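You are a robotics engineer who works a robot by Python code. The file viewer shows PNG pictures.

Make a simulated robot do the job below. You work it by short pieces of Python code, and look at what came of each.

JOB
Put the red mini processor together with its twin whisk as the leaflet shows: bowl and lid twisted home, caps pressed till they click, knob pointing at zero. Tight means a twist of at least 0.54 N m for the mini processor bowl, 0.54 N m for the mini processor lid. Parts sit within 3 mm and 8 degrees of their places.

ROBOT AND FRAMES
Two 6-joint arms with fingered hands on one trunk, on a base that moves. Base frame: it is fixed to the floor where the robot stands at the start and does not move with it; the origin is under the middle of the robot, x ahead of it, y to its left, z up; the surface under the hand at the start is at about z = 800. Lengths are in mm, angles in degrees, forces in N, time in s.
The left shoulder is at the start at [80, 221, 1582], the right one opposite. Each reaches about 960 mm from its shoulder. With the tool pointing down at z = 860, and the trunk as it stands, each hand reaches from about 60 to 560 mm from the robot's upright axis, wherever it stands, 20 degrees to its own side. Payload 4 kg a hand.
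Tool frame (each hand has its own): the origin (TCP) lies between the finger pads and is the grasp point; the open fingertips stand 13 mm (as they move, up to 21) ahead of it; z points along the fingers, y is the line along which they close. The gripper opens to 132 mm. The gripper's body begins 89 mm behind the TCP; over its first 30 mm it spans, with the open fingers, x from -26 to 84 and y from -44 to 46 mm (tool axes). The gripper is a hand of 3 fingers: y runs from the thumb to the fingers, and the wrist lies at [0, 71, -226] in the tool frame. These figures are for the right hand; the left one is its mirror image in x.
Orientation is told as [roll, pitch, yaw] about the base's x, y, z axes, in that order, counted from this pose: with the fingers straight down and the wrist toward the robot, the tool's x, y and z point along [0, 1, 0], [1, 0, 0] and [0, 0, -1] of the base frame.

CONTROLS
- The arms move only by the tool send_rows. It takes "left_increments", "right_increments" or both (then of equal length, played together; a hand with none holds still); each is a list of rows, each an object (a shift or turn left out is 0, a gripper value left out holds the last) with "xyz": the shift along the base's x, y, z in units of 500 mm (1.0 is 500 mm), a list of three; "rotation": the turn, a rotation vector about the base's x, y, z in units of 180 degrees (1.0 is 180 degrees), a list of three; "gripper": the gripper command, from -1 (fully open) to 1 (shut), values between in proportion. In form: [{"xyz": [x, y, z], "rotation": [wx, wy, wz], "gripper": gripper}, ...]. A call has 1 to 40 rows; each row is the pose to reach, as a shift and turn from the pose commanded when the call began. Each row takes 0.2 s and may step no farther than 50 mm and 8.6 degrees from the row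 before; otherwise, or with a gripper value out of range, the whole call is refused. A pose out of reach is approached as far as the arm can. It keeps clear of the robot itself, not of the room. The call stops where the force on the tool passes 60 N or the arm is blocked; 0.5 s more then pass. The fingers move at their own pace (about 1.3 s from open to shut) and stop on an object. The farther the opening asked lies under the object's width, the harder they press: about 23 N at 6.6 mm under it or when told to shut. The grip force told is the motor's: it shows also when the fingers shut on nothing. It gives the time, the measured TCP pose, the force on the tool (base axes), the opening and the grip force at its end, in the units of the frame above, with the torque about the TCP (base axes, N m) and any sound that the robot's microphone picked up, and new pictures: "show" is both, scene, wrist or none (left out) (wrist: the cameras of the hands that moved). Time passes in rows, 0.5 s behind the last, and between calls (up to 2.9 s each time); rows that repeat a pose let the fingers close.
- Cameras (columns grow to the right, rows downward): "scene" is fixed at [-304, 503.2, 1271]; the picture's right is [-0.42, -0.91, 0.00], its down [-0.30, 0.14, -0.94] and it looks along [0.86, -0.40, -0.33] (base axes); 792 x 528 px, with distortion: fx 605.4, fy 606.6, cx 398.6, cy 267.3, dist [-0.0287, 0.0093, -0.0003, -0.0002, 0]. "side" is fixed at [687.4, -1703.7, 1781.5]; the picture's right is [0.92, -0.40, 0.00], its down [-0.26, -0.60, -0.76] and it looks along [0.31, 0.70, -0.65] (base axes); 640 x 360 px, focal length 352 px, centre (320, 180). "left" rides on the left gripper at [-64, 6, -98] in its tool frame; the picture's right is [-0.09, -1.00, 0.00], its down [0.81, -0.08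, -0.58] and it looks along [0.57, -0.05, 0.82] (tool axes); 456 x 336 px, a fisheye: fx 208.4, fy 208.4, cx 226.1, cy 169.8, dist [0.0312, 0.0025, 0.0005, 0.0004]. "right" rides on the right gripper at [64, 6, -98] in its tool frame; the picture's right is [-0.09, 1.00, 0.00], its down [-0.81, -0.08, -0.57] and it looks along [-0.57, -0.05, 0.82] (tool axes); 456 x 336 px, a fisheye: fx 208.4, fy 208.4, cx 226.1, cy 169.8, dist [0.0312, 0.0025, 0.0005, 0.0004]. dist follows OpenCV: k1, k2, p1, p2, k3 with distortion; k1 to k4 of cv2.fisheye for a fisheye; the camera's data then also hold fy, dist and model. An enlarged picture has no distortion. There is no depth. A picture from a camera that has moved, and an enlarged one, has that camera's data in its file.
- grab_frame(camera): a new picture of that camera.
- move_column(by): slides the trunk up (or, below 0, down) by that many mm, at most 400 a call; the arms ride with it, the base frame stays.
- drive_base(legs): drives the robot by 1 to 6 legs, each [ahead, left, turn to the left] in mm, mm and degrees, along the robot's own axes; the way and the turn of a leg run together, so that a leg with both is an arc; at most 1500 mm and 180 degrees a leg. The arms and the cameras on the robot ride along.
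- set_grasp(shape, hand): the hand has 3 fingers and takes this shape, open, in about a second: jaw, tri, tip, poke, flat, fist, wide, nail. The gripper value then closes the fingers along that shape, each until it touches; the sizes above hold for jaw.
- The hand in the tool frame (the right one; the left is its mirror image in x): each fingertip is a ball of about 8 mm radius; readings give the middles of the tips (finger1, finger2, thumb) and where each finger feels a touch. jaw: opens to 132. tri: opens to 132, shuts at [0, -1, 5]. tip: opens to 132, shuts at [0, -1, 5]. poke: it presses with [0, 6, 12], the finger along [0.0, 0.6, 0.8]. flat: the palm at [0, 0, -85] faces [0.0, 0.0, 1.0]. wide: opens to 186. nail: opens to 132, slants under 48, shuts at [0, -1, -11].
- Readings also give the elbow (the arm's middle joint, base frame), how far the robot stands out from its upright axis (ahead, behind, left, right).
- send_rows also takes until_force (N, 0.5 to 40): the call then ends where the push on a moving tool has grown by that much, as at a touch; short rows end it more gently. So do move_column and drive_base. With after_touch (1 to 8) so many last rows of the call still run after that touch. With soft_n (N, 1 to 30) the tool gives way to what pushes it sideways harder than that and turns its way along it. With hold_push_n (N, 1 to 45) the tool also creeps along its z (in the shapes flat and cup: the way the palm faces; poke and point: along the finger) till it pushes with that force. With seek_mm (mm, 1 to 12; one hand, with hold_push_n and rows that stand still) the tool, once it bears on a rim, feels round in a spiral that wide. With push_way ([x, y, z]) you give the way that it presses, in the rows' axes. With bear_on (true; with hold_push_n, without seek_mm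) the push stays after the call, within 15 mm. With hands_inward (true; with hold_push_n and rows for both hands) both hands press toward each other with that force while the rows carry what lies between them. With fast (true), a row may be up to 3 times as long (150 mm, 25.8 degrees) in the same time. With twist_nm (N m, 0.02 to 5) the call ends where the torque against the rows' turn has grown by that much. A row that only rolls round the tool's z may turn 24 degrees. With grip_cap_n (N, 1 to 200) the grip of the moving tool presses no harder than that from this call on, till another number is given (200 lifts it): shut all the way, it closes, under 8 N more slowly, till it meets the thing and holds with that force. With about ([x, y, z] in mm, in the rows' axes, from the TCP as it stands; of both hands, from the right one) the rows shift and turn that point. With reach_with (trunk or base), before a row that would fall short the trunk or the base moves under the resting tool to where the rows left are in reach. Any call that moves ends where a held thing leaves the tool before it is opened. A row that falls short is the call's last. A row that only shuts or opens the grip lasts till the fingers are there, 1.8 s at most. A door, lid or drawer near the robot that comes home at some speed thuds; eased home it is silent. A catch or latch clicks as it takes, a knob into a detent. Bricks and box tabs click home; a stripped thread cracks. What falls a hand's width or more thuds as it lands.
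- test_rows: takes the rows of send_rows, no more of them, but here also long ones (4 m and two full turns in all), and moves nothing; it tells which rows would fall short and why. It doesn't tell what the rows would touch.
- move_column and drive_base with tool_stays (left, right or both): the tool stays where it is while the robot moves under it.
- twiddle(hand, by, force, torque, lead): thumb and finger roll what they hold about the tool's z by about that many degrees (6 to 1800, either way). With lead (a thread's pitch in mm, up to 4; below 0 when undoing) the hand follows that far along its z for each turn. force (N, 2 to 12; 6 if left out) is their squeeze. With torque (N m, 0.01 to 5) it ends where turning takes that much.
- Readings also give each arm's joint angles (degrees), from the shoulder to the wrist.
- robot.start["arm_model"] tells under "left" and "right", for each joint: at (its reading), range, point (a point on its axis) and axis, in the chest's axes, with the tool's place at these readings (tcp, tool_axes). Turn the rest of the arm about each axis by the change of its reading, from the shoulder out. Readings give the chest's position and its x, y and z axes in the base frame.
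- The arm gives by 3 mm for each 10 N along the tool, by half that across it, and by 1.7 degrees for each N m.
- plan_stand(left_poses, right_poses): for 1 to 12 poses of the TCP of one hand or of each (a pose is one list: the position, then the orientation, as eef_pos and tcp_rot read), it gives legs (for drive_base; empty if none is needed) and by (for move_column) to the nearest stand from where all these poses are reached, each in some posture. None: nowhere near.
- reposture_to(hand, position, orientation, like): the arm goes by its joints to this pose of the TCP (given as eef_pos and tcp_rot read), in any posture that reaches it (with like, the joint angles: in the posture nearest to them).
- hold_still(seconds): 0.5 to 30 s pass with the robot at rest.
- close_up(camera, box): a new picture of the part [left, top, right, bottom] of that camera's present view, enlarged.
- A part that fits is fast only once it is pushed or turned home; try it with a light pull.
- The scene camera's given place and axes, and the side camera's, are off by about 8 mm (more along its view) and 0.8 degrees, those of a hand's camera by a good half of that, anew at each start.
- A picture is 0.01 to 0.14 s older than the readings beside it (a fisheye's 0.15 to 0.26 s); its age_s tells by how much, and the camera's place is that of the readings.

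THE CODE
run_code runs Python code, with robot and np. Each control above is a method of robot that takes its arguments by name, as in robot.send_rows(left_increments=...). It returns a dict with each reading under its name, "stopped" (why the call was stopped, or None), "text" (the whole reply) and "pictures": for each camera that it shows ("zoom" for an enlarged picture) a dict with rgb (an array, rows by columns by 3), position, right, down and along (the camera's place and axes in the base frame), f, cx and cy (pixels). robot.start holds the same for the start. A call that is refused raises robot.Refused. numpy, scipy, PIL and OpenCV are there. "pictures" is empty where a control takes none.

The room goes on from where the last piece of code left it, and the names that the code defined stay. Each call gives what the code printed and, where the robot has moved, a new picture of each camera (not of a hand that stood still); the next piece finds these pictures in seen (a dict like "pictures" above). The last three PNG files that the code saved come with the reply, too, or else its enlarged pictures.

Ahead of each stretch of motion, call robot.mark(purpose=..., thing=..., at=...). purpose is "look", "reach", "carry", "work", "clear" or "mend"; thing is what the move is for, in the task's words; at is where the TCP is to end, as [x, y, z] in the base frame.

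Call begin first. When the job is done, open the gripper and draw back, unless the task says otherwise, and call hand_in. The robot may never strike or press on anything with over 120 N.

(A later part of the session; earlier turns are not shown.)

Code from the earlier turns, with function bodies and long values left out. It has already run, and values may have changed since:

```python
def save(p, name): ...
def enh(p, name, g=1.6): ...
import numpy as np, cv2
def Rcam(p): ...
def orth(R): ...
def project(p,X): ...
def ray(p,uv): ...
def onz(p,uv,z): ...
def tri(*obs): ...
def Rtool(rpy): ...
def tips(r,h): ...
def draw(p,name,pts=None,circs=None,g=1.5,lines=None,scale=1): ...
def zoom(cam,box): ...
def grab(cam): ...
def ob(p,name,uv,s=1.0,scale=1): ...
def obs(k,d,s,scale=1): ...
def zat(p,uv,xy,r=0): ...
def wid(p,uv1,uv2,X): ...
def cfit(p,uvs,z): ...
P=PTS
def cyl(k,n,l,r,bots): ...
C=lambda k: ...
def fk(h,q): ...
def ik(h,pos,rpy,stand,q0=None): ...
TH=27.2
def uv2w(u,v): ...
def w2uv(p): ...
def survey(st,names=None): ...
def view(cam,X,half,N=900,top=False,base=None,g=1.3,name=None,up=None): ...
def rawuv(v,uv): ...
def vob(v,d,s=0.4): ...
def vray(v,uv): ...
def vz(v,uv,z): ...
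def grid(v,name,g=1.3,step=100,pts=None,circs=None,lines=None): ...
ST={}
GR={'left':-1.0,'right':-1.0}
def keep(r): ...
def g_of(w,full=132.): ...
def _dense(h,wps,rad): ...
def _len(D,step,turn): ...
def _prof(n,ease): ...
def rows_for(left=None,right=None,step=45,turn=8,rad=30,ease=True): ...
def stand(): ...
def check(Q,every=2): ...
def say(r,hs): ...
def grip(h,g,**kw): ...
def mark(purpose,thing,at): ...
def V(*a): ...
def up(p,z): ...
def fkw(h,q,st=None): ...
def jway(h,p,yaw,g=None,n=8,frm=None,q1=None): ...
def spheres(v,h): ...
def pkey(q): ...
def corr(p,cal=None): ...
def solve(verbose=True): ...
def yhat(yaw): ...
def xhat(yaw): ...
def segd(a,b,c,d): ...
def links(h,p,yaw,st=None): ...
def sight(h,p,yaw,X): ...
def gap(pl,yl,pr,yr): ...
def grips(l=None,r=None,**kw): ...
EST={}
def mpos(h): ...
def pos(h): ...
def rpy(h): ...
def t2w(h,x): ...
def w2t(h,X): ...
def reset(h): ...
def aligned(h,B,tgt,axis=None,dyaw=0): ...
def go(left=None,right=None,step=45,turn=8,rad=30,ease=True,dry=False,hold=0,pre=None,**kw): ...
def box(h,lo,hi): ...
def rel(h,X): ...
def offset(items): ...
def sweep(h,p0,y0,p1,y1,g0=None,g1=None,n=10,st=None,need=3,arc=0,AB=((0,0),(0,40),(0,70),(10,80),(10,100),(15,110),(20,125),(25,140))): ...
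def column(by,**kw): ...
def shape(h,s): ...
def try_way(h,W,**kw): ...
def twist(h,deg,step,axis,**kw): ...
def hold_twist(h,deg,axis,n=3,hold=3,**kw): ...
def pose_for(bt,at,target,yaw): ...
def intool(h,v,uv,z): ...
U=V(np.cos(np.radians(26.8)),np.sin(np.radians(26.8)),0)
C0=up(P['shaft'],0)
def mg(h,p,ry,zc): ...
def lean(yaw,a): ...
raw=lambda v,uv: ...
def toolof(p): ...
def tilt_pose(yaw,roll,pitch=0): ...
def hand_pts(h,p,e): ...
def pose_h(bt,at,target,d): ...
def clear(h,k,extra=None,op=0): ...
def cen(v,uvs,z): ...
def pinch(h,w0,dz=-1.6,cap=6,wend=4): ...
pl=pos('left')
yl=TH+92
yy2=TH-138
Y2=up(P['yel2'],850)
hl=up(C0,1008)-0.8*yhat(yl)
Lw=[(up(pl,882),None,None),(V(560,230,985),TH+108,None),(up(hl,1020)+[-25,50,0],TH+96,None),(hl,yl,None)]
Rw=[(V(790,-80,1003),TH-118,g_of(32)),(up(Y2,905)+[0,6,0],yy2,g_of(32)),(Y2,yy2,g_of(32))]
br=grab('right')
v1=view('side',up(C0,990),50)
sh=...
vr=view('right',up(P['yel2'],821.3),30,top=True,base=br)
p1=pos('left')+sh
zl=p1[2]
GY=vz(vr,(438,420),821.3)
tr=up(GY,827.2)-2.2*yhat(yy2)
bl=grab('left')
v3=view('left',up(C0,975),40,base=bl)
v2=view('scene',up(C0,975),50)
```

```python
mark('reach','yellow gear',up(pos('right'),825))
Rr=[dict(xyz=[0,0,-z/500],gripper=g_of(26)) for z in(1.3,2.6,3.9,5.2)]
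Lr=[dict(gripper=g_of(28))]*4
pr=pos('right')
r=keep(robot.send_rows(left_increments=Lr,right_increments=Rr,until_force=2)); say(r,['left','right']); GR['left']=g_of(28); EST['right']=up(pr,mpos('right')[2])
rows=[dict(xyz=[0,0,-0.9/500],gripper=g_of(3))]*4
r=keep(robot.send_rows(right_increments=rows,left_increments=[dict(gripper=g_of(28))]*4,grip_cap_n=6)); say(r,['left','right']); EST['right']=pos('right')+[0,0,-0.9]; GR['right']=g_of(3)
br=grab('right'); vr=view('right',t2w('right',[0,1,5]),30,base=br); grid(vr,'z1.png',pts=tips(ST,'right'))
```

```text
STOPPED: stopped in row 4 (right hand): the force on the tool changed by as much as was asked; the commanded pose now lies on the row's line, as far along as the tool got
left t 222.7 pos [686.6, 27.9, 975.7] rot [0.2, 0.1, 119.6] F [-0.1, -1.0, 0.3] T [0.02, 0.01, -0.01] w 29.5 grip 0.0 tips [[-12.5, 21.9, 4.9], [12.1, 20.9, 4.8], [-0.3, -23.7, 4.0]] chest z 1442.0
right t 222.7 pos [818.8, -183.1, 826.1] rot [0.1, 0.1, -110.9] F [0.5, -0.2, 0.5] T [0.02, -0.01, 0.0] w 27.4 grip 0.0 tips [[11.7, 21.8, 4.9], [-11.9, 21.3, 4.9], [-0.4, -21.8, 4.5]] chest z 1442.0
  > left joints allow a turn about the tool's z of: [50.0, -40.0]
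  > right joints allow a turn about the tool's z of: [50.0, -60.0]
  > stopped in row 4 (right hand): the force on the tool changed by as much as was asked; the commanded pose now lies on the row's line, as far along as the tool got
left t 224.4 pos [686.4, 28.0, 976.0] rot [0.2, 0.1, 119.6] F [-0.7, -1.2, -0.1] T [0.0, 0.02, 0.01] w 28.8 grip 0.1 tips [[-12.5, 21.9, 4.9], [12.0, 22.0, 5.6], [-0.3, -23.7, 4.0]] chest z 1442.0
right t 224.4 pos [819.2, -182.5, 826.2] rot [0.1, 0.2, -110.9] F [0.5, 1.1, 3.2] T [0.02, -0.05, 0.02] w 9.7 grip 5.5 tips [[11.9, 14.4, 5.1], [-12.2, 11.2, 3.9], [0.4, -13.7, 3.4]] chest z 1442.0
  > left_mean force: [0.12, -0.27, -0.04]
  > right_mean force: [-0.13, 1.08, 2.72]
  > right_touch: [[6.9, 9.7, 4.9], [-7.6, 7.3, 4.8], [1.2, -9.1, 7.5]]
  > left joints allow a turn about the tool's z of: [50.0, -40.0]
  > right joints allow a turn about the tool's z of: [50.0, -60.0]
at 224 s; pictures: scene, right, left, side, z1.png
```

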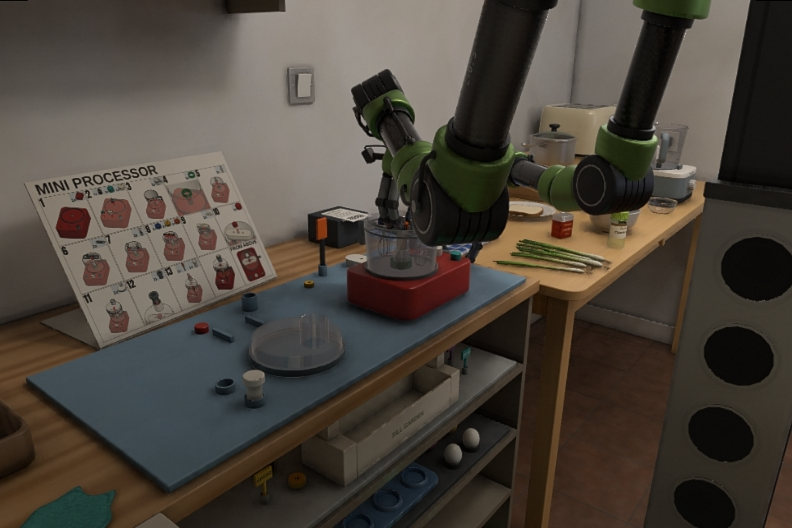

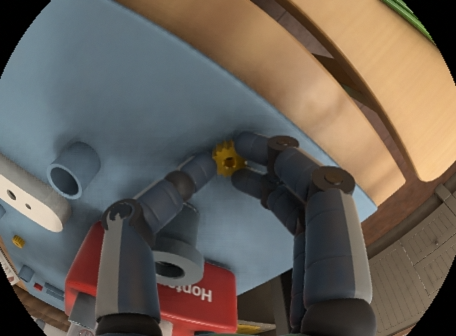

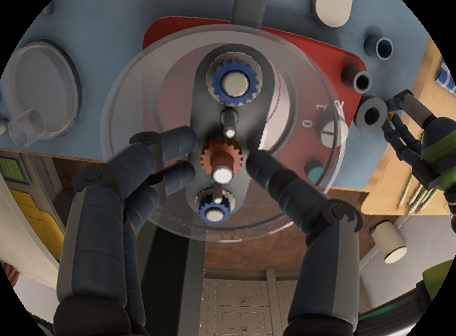

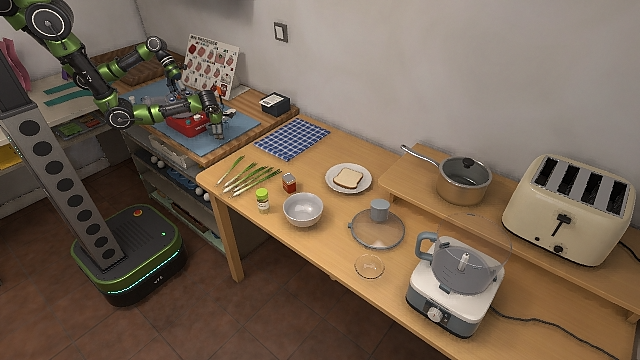

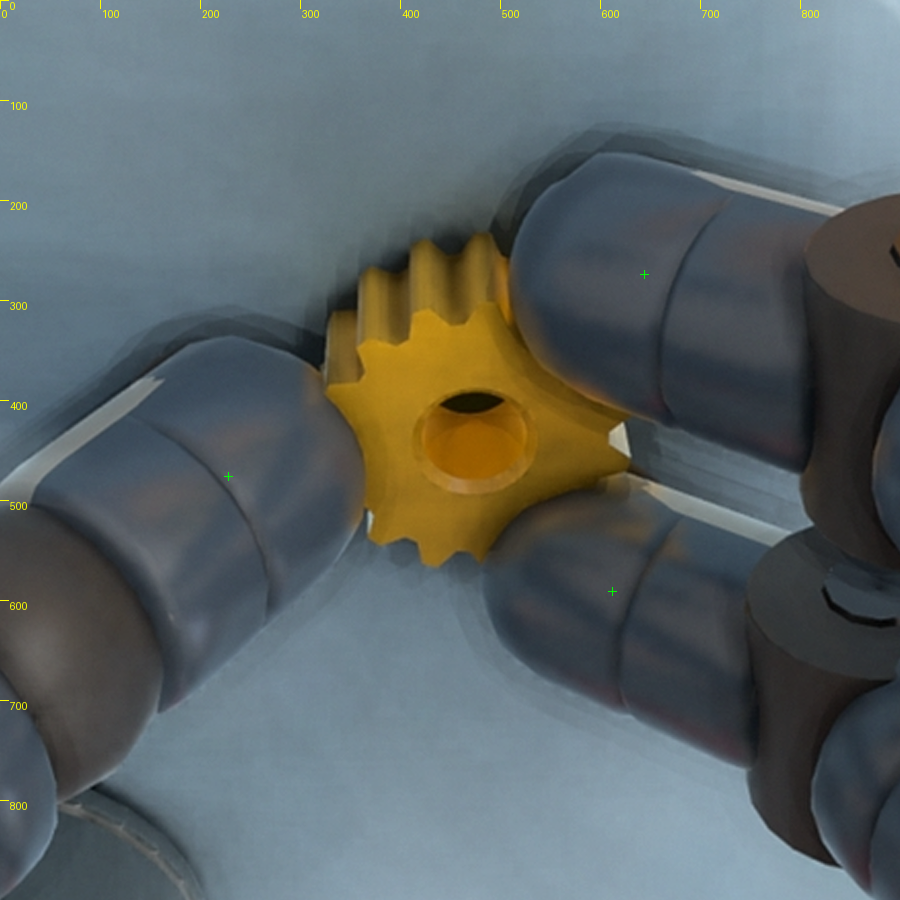

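```python
pl=pos('left'); pr=pos('right')
Rr=[dict(xyz=[0,0,z/500]) for z in(2,4,9,15,20)]
Lr=[dict(xyz=[0,0,z/500]) for z in(4,12,20,28,34)]
mark('carry','yellow gear',up(pr,845))
r=keep(robot.send_rows(left_increments=Lr,right_increments=Rr,grip_cap_n=5)); say(r,['left','right'])
EST['right']=pr+[0,0,20]; EST['left']=pl+[0,0,34]
br=grab('right'); vr=view('right',t2w('right',[0,1,5]),30,base=br); grid(vr,'z1.png',pts=tips(ST,'right'))
PN=up(C0,981)-22.5*U; PF=up(C0,981)+22.5*U
for X in(PN,PF):
  for ry in(-90,-96,-105): print(ry,[np.round(ik('right',up(X,z),[0,0,TH+ry],stand())[1:],1).tolist() for z in(985,1004,1015)])
yr=TH-95; hr=up(PN,1003)-2.4*yhat(yr); ycap=TH+100; RC=up(P['redcap'],852)
Lw=[(V(692,150,1008),TH+96,g_of(36)),(up(RC,905)+[0,-12,0],ycap,g_of(36)),(RC,ycap,g_of(36))]
Rw=[(up(pr,900),None,None),(V(760,-105,1005),TH-118,None),(up(hr,1016)+[25,-40,0],TH-102,None),(hr,yr,None)]
rows,Q=rows_for(Lw,Rw,step=38,rad=[20,40,15])
for a,k in zip(Q['left'],Q['right']): print(np.round(a[[0,1,2,5]]),np.round(k[[0,1,2,5]]),gap(a[:3],a[5],k[:3],k[5]),clear('right',k))
go(left=Lw,right=Rw,step=38,rad=[20,40,15],dry=True)
```

```text
left t 225.9 pos [686.1, 26.3, 1009.7] rot [0.1, 0.2, 119.5] F [-0.1, 0.0, 0.1] T [-0.01, -0.01, -0.01] w 28.8 grip 0.1 tips [[-12.5, 21.9, 4.9], [12.0, 22.0, 5.6], [-0.3, -23.7, 4.0]] chest z 1442.0
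right t 225.9 pos [818.5, -181.0, 845.1] rot [0.1, 0.1, -110.9] F [-0.6, -0.2, 0.3] T [-0.01, -0.03, 0.0] w 11.2 grip 3.6 tips [[11.9, 14.4, 5.1], [-12.2, 11.2, 3.9], [-0.9, -13.9, 4.0]] chest z 1442.0
  > right_touch: [[7.1, 9.9, 4.7], [-7.1, 8.2, 4.6], [0.3, -7.4, 3.8]]
  > left joints allow a turn about the tool's z of: [40.0, -40.0]
  > right joints allow a turn about the tool's z of: [50.0, -60.0]
-90 [[0.0, 5.3], [0.0, 3.0], [0.0, 1.6]]
-96 [[0.0, 8.6], [0.0, 6.2], [0.0, 4.9]]
-105 [[0.0, 13.6], [0.0, 11.1], [0.0, 9.6]]
-90 [[0.0, 6.4], [0.0, 4.2], [0.0, 2.9]]
-96 [[0.0, 9.7], [0.0, 7.4], [0.0, 6.1]]
-105 [[0.0, 14.6], [0.0, 12.2], [0.0, 10.8]]
[ 687.   47. 1010.  120.] [ 819. -183.  862. -111.] 191 {'spat': 238, 'handle': 191, 'bowl': 126, 'base': 65, 'holder': 72, 'sleeve': 16}
[ 689.   84. 1009.  121.] [ 818. -182.  892. -111.] 218 {'spat': 237, 'handle': 190, 'bowl': 124, 'base': 74, 'holder': 76, 'sleeve': 29}
[ 691.  122. 1009.  122.] [ 809. -170.  917. -108.] 232 {'spat': 230, 'handle': 174, 'bowl': 111, 'base': 71, 'holder': 72, 'sleeve': 47}
[ 692.  158. 1004.  123.] [ 797. -154.  939. -103.] 239 {'spat': 221, 'handle': 155, 'bowl': 90, 'base': 69, 'holder': 66, 'sleeve': 67}
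[694. 193. 990. 124.] [ 784. -137.  961.  -99.] 248 {'spat': 216, 'handle': 141, 'bowl': 69, 'base': 76, 'holder': 69, 'sleeve': 87}
[695. 227. 975. 124.] [ 772. -121.  983.  -95.] 260 {'spat': 215, 'handle': 133, 'bowl': 56, 'base': 93, 'holder': 78, 'sleeve': 108}
[696. 261. 960. 125.] [ 756. -101. 1000.  -90.] 273 {'spat': 217, 'handle': 124, 'bowl': 38, 'base': 106, 'holder': 89, 'sleeve': 125}
[698. 295. 946. 126.] [ 738.  -79. 1008.  -86.] 286 {'spat': 217, 'handle': 108, 'bowl': 22, 'base': 114, 'holder': 99, 'sleeve': 134}
[699. 329. 931. 126.] [ 719.  -56. 1011.  -81.] 299 {'spat': 220, 'handle': 95, 'bowl': 17, 'base': 117, 'holder': 102, 'sleeve': 144}
[700. 363. 916. 127.] [ 700.  -33. 1015.  -77.] 313 {'spat': 227, 'handle': 90, 'bowl': 17, 'base': 121, 'holder': 111, 'sleeve': 159}
[701. 391. 891. 127.] [ 683.   -9. 1012.  -73.] 298 {'spat': 229, 'handle': 89, 'bowl': 14, 'base': 118, 'holder': 122, 'sleeve': 174}
[701. 399. 865. 127.] [ 671.    9. 1006.  -69.] 281 {'spat': 227, 'handle': 83, 'bowl': 8, 'base': 112, 'holder': 131, 'sleeve': 184}
[701. 402. 852. 127.] [ 666.   18. 1003.  -68.] 273 {'spat': 226, 'handle': 80, 'bowl': 5, 'base': 109, 'holder': 135, 'sleeve': 189}
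left rows 13 joint margins [22, 19, 19, 20, 23, 28, 35, 35] end q [  6.  37.   0.  44.  41. -80.  88.]
right rows 13 joint margins [32, 23, 15, 8, 5, 5, 6, 6] end q [  -5.    6.    0.  117.   42. -109.  119.]
every row is in reach
left
at 226 s; pictures: scene, right, left, side, z1.png
```

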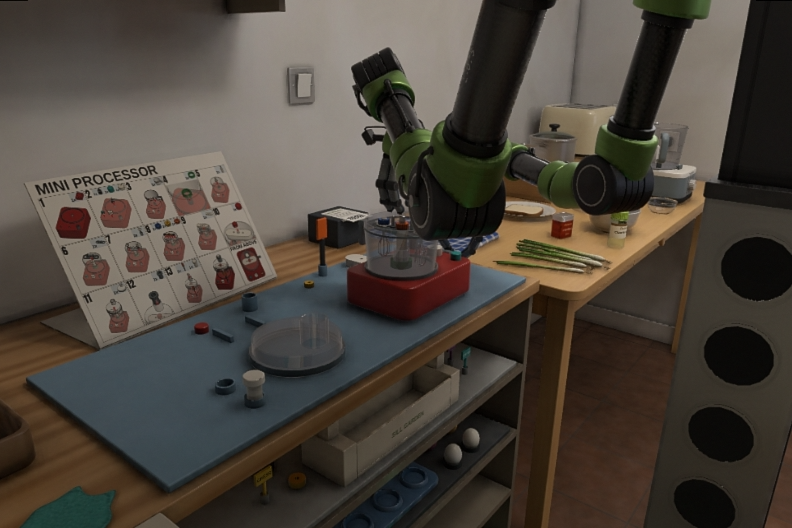

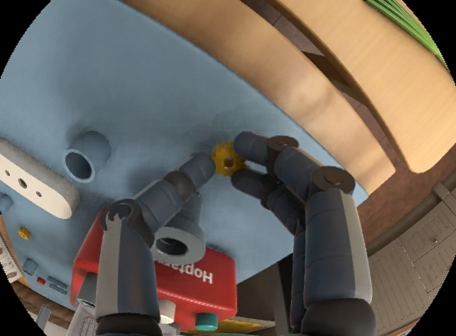

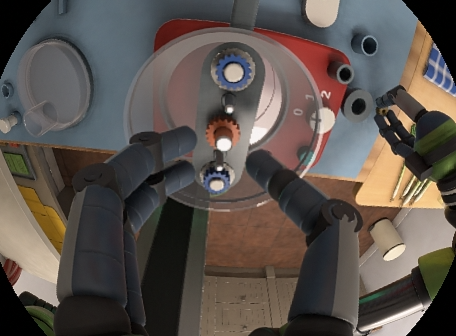

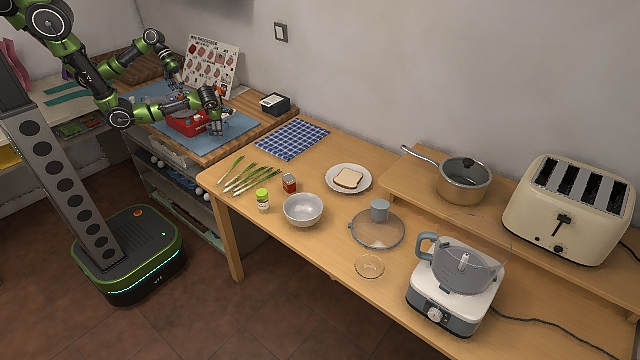

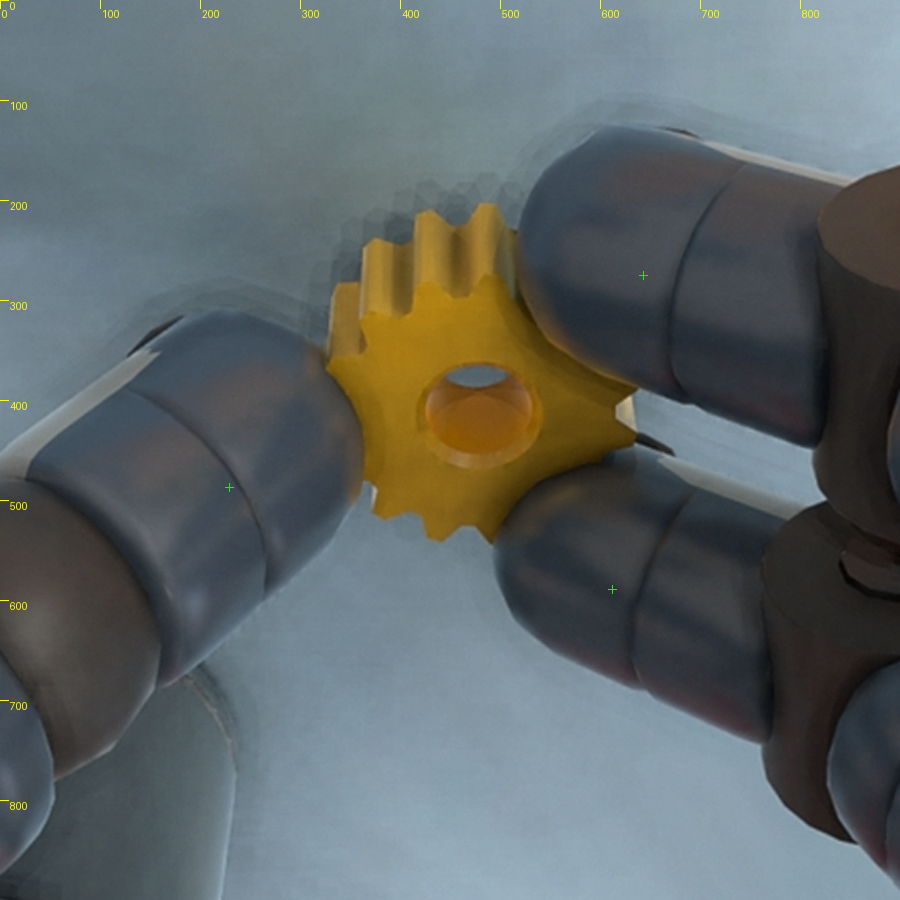

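```python
mark('carry','yellow gear',hr)
r=go(left=Lw,right=Rw,step=38,rad=[20,40,15],hold=1)
br=grab('right')
v3=view('right',up(PN,990),35,base=br); grid(v3,'z3.png',pts=[PN])
v2=view('scene',up(PN,985),45); grid(v2,'z2.png',pts=[PN])
v1=view('side',up(PN,985),45); grid(v1,'z1.png',pts=[PN])
```

```text
(left est [701.44 401.61 852.17] meas-plan [ 0.4  -0.63  0.5 ] [ 0.   0.2 -0.1] )
  (right est [ 665.44   17.92 1003.28] meas-plan [-0.53  0.58  0.8 ] [ 0.  -0.3  0.1] )
left t 229.9 pos [701.7, 401.2, 852.5] rot [0.0, 0.2, 127.1] F [-0.1, 0.2, -0.8] T [-0.03, -0.03, -0.02] w 35.3 grip 0.0 tips [[-11.5, 25.4, 5.0], [11.3, 26.0, 4.4], [-0.6, -27.5, 3.5]] chest z 1440.1
right t 229.9 pos [665.1, 18.3, 1003.8] rot [0.0, -0.3, -67.7] F [1.1, -0.2, -0.9] T [-0.01, -0.03, -0.03] w 10.4 grip 3.9 tips [[11.9, 14.4, 5.1], [-12.4, 11.2, 4.3], [0.3, -13.2, 3.6]] chest z 1440.1
  > right_touch: [[7.1, 9.6, 4.8], [-6.9, 8.2, 4.8], [1.6, -5.1, 4.0]]
  > left joints allow a turn about the tool's z of: [30.0, -70.0]
  > right joints allow a turn about the tool's z of: [60.0, -10.0]
at 230 s; pictures: scene, right, left, side, z3.png, z2.png, z1.png
```

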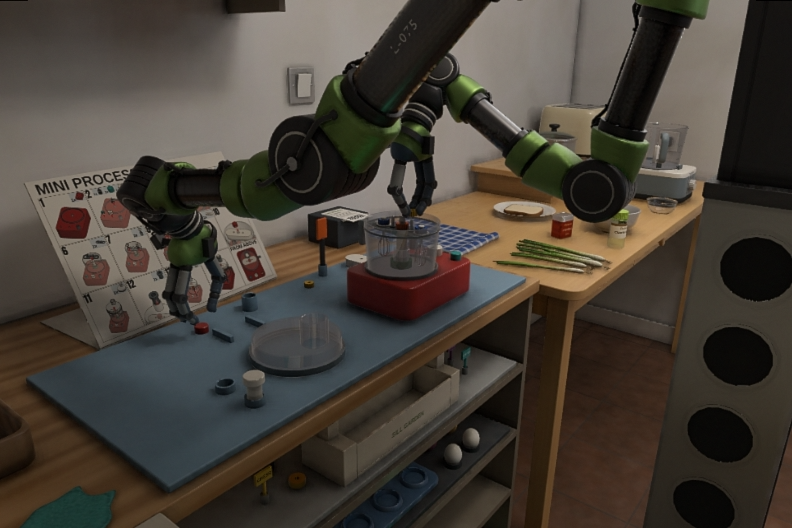

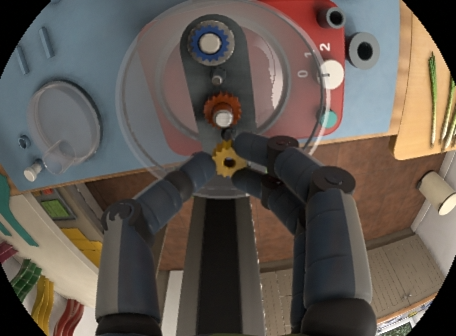

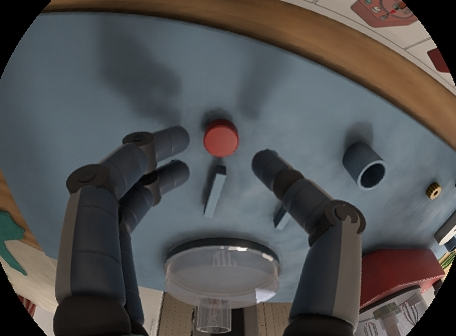

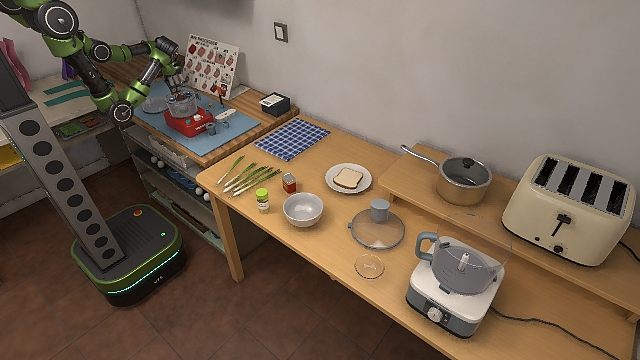

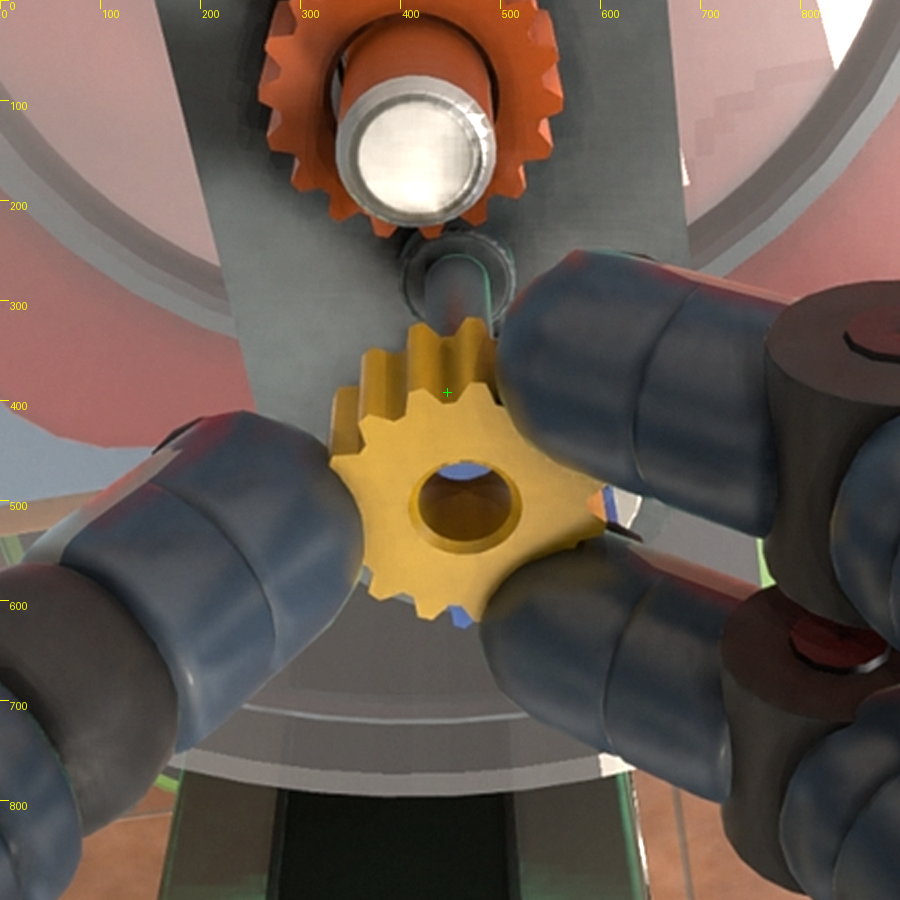

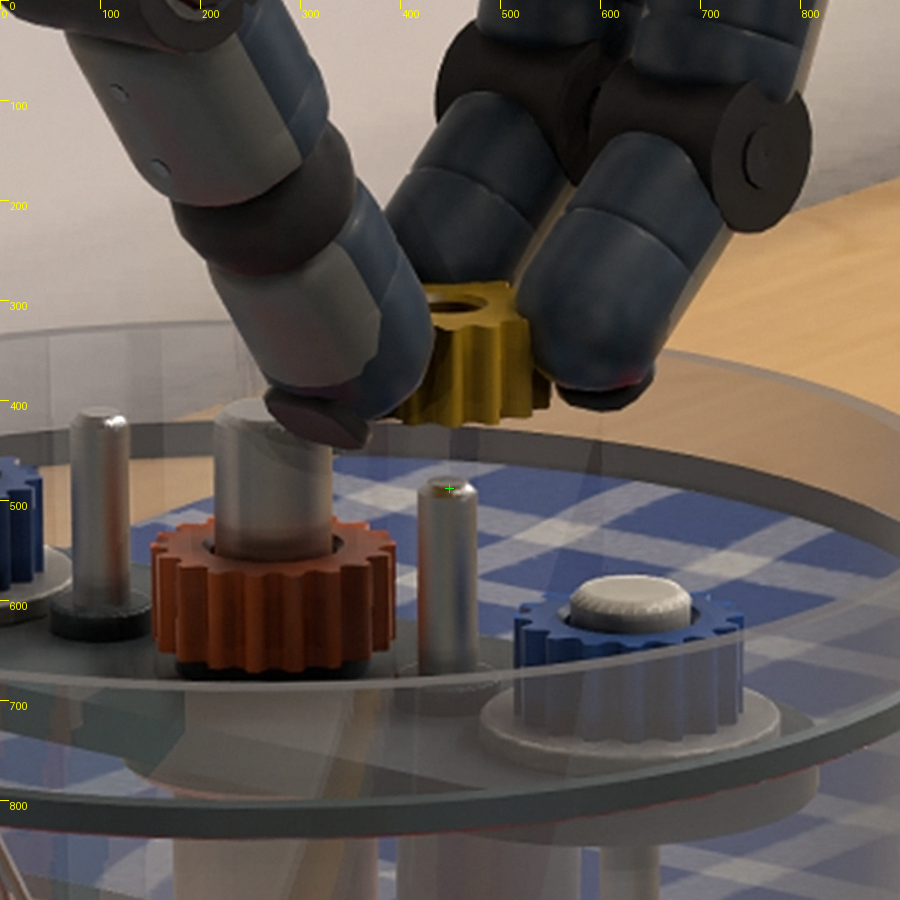

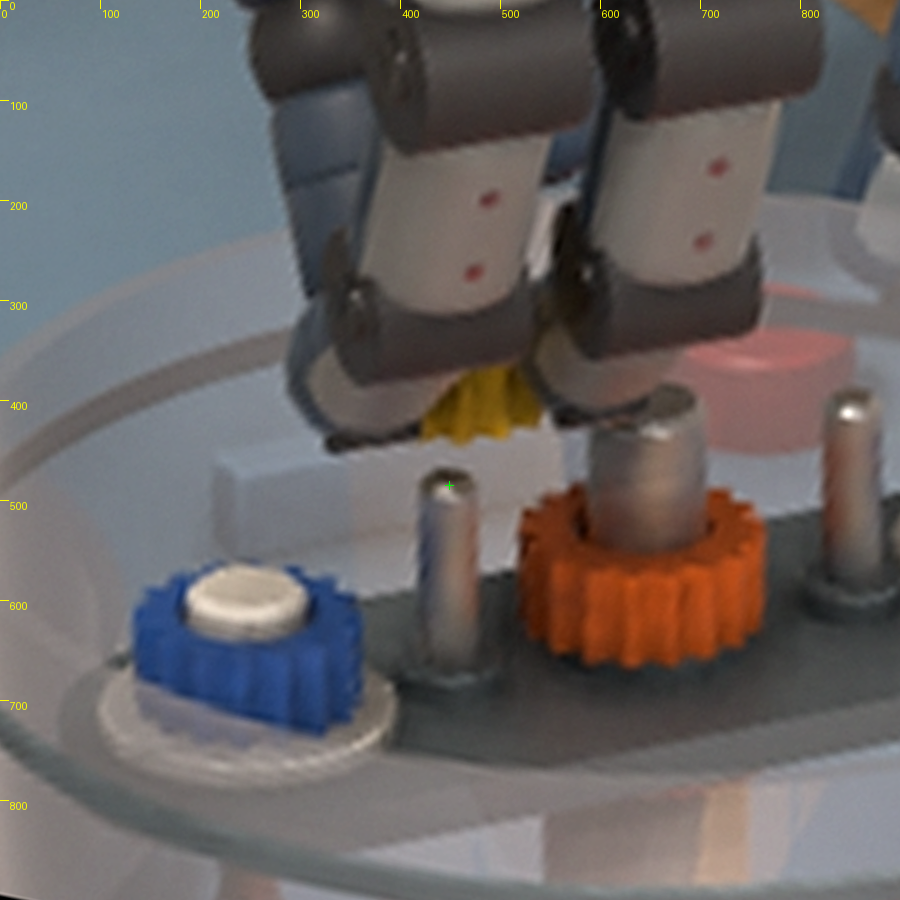

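```python
sh=offset([(v3,(465,506),(459,282),0.3,up(PN,998)),(v2,(445.3,390),(447.5,487),0.3,PN)])
p1=pos('right')+sh; zr=p1[2]
mark('carry','yellow gear',up(p1,zr-15.5))
r=go(right=[(up(p1,zr-3),None,None),(up(p1,zr-15.5),None,None)],step=4,rad=1,ease=False,until_force=3)
v2=view('scene',up(PN,978),45); grid(v2,'z2.png',pts=[PN])
```

```text
shift [ 0.08 -0.29] residuals [-0.  0.]
  (right est [665.48  17.73 988.07] meas-plan [-0.13  0.27  0.82] [ 0.   -0.19  0.06] )
right t 231.1 pos [665.4, 17.9, 988.6] rot [0.0, -0.3, -67.7] F [0.3, -0.7, -0.1] T [0.02, 0.0, 0.01] w 10.4 grip 3.6 tips [[11.9, 14.4, 5.1], [-12.4, 11.2, 4.3], [0.3, -13.2, 3.6]] chest z 1440.1
  > right_touch: [[6.9, 9.3, 4.9], [-6.8, 8.0, 5.8], [0.6, -5.7, 3.9]]
  > right joints allow a turn about the tool's z of: [60.0, -10.0]
at 231 s; pictures: scene, right, side, z2.png
```

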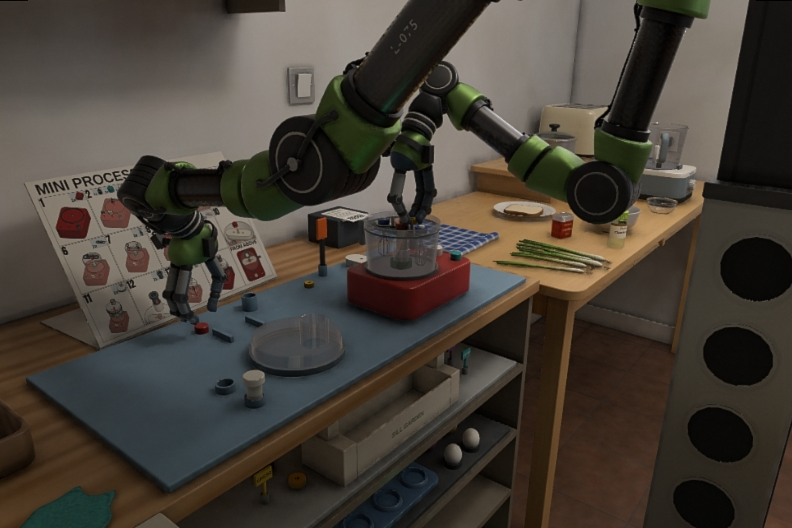

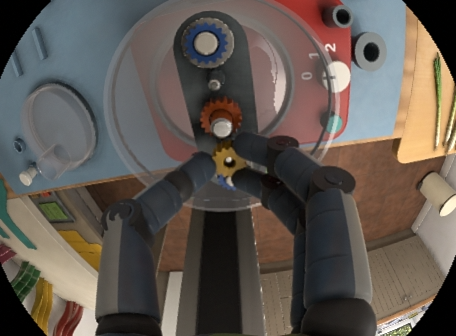

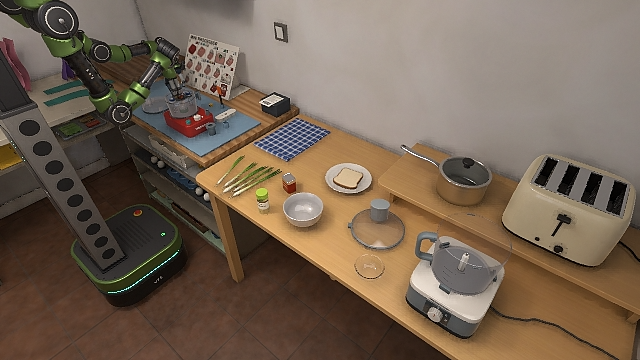

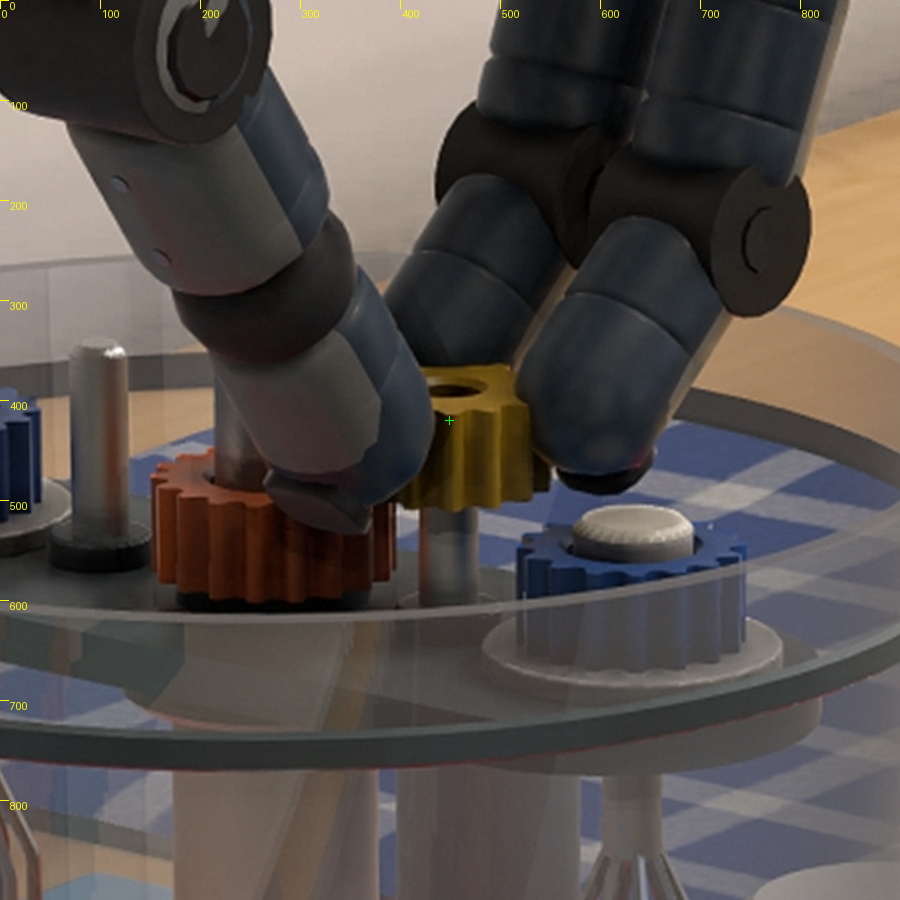

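```python
rows=[dict(xyz=[0,0,-1.5/500]),dict(xyz=[0,0,-1.5/500],gripper=g_of(26)),dict(xyz=[0,0,-1.5/500],gripper=g_of(26))]
r=keep(robot.send_rows(right_increments=rows)); say(r,['right']); GR['right']=g_of(26); EST['right']=pos('right')+[0,0,-1.5]
v1=view('side',up(PN,975),45); grid(v1,'z1.png',pts=[PN])
br=grab('right'); v3=view('right',up(C0,971.5),60,top=True,base=br); grid(v3,'z3.png')
v2=view('scene',up(PN,978),45); grid(v2,'z2.png',pts=[PN])
```

```text
right t 232.6 pos [664.3, 18.0, 986.8] rot [0.0, -0.3, -67.7] F [0.0, 0.7, 0.1] T [-0.02, 0.0, 0.0] w 25.2 grip 0.1 tips [[12.3, 21.3, 5.2], [-11.6, 20.2, 5.5], [-0.1, -21.7, 4.1]] chest z 1440.1
  > left_mean force: [-0.19, -0.13, 0.11]
  > right_mean force: [-0.29, -0.13, 0.13]
  > right joints allow a turn about the tool's z of: [60.0, -10.0]
at 233 s; pictures: scene, right, side, z1.png, z3.png, z2.png
```

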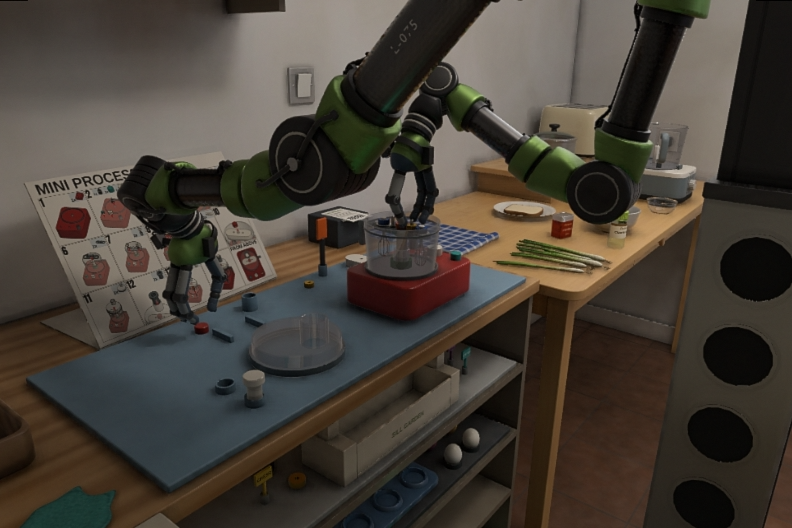

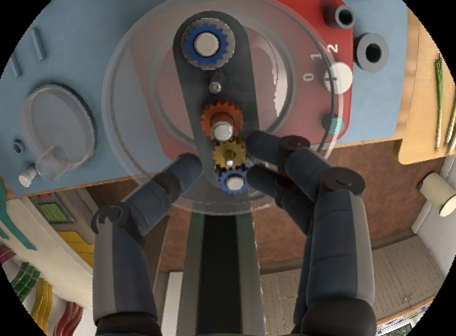

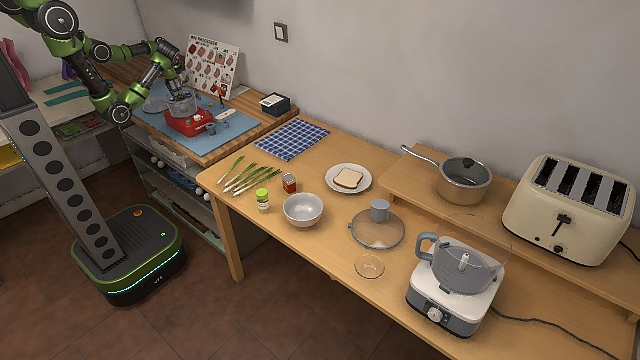

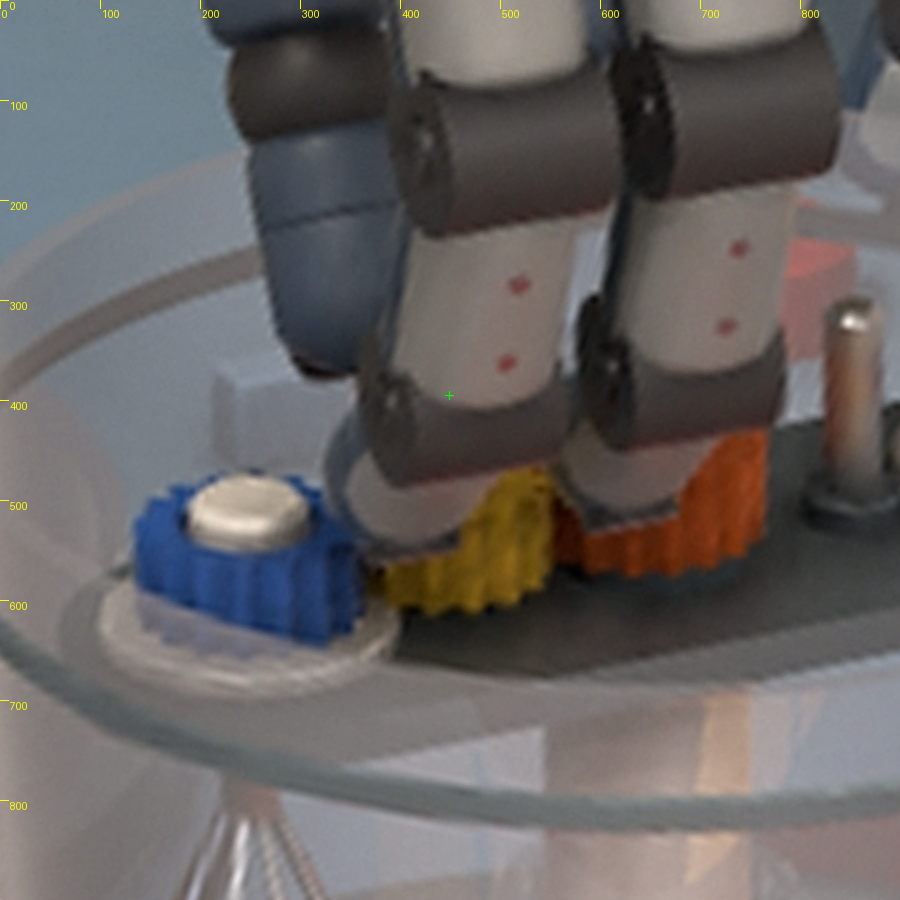

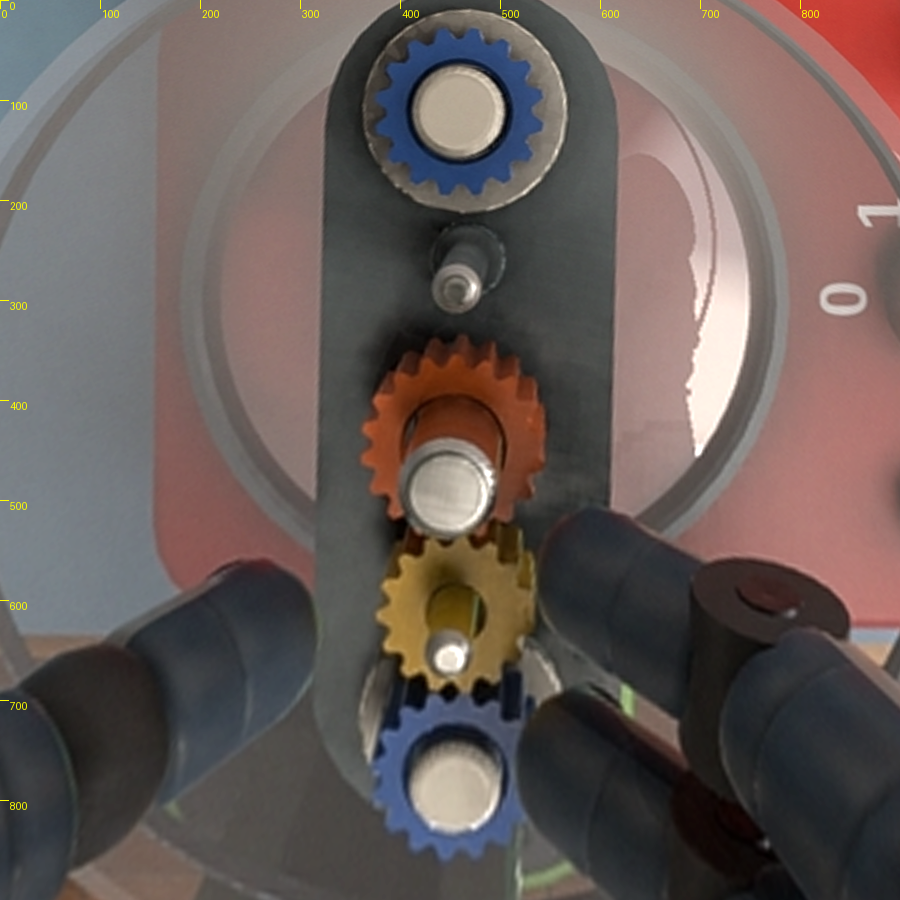

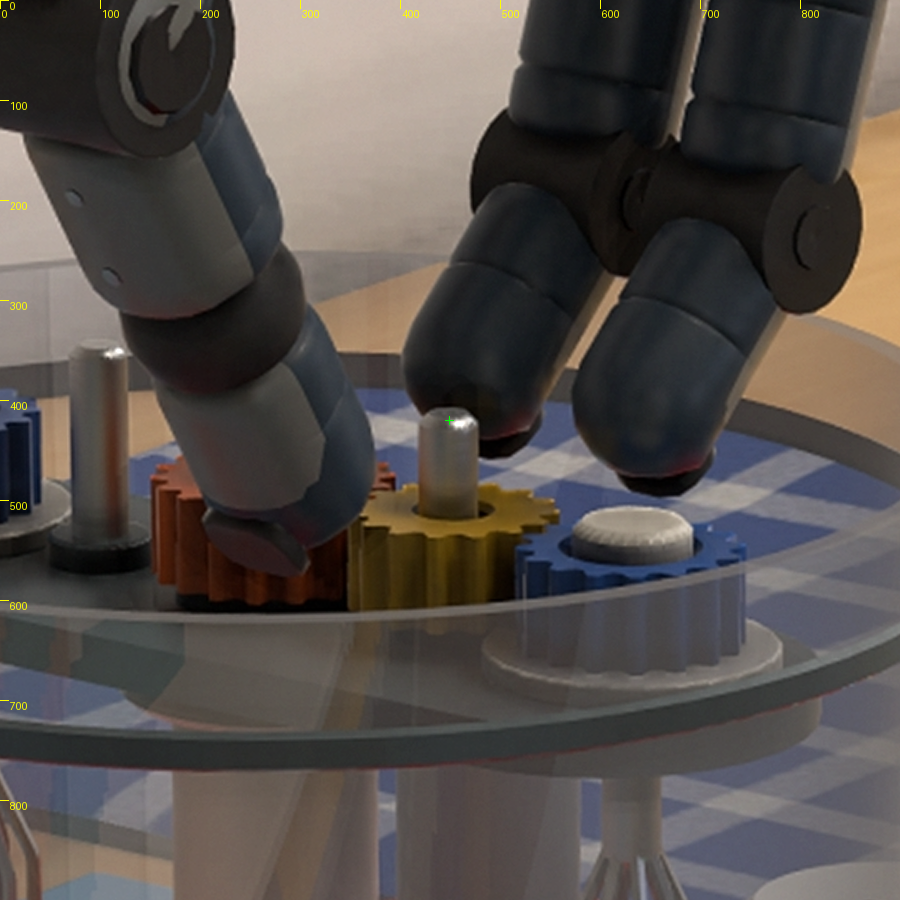

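```python
def arm_over_bowl(h,p,yaw,st=None,top=986):
    L,e,m=links(h,p,yaw,st); out=[]
    for a,b,r in L[:3]:
        s=np.linspace(0,1,40)[:,None]; A=a+(b-a)*s
        out.append(round(float((np.hypot(np.maximum(np.hypot(*(A[:,:2]-C0[:2]).T)-75,0),np.maximum(A[:,2]-top,0))-r).min())))
    return out
yy1=TH-115; Y1=up(P['yel1'],850); pr=pos('right')
print(arm_over_bowl('right',up(Y1,825),yy1),gap(pos('left'),ycap,up(Y1,825),yy1))
Rw=[(up(pr,1014),None,None),(V(790,135,1008),TH-112,g_of(32)),(up(Y1,950)+[-8,0,0],yy1,g_of(32)),(Y1,yy1,g_of(32))]
rows,Q=rows_for(None,Rw,step=40,rad=[12,35,25])
for k in Q['right']: print(np.round(k[[0,1,2,5]]),gap(pos('left'),ycap,k[:3],k[5]),clear('right',k),arm_over_bowl('right',k[:3],k[5]))
go(right=Rw,step=40,rad=[12,35,25],dry=True)
```

```text
[146, 38, 57] 174
[ 666.   18. 1007.  -68.] 272 {'spat': 227, 'handle': 81, 'bowl': 9, 'base': 113, 'holder': 138, 'sleeve': 192} [223, 150, 143]
[ 691.   42. 1013.  -71.] 265 {'spat': 197, 'handle': 58, 'bowl': 15, 'base': 119, 'holder': 138, 'sleeve': 201} [198, 142, 149]
[ 719.   68. 1011.  -75.] 258 {'spat': 164, 'handle': 42, 'bowl': 13, 'base': 117, 'holder': 141, 'sleeve': 210} [177, 132, 148]
[ 746.   94. 1010.  -79.] 238 {'spat': 132, 'handle': 40, 'bowl': 12, 'base': 116, 'holder': 151, 'sleeve': 222} [159, 125, 146]
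[ 774.  120. 1008.  -83.] 218 {'spat': 101, 'handle': 47, 'bowl': 27, 'base': 115, 'holder': 164, 'sleeve': 236} [146, 123, 148]
[798. 142. 992. -85.] 201 {'spat': 70, 'handle': 45, 'bowl': 46, 'base': 108, 'holder': 170, 'sleeve': 243} [140, 120, 142]
[816. 159. 964. -87.] 191 {'spat': 43, 'handle': 43, 'bowl': 64, 'base': 98, 'holder': 171, 'sleeve': 243} [138, 116, 127]
[827. 167. 929. -88.] 181 {'spat': 27, 'handle': 44, 'bowl': 73, 'base': 89, 'holder': 167, 'sleeve': 238} [138, 109, 107]
[830. 167. 891. -88.] 174 {'spat': 24, 'handle': 44, 'bowl': 75, 'base': 76, 'holder': 157, 'sleeve': 225} [139, 84, 84]
[832. 167. 863. -88.] 173 {'spat': 22, 'handle': 46, 'bowl': 76, 'base': 74, 'holder': 154, 'sleeve': 218} [140, 64, 72]
[833. 167. 850. -88.] 173 {'spat': 21, 'handle': 46, 'bowl': 77, 'base': 72, 'holder': 155, 'sleeve': 216} [142, 55, 67]
right rows 11 joint margins [5, 12, 21, 34, 46, 43, 43] end q [ -9.  36.   0.  45.  37. -62. 113.]
every row is in reach
right
at 233 s; pictures: scene, side
```

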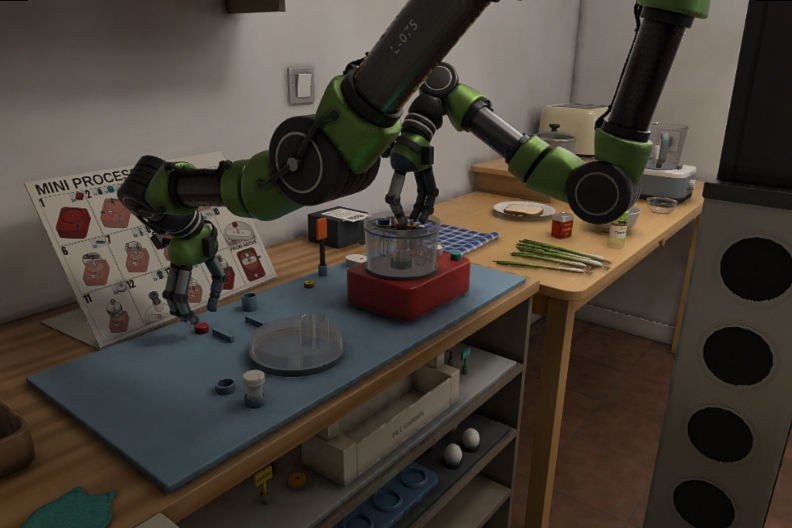

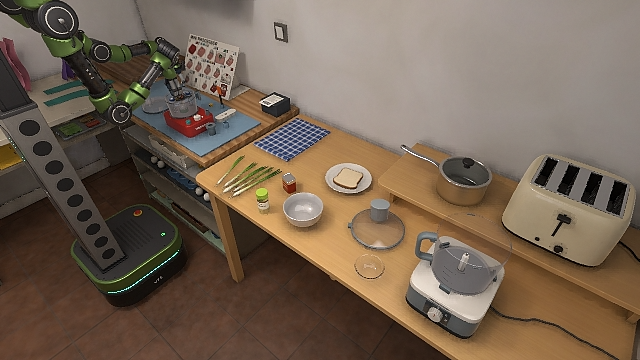

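```python
mark('reach','yellow gear',Y1)
r=go(right=Rw,step=38,rad=[12,35,25],hold=1)
br=grab('right')
vr=view('right',up(P['yel1'],821.5),30,top=True,base=br); grid(vr,'z1.png',pts=[up(P['yel1'],821.5)],circs=[(*P['yel1'][:2],821.5,10.75)])
v2=view('scene',V(830,130,930),130); grid(v2,'z2.png')
```

```text
(right est [833.21 167.14 849.69] meas-plan [ 0.3   0.25 -0.9 ] [ 0.   0.2 -0.1] )
right t 235.4 pos [833.4, 167.3, 849.1] rot [0.0, 0.2, -87.9] F [-0.7, -0.7, 0.3] T [-0.04, 0.01, 0.02] w 31.1 grip 0.1 tips [[11.3, 23.7, 5.2], [-12.4, 23.6, 5.7], [0.0, -25.4, 4.9]] chest z 1441.5
  > right joints allow a turn about the tool's z of: [40.0, -30.0]
at 235 s; pictures: scene, right, side, z1.png, z2.png
```

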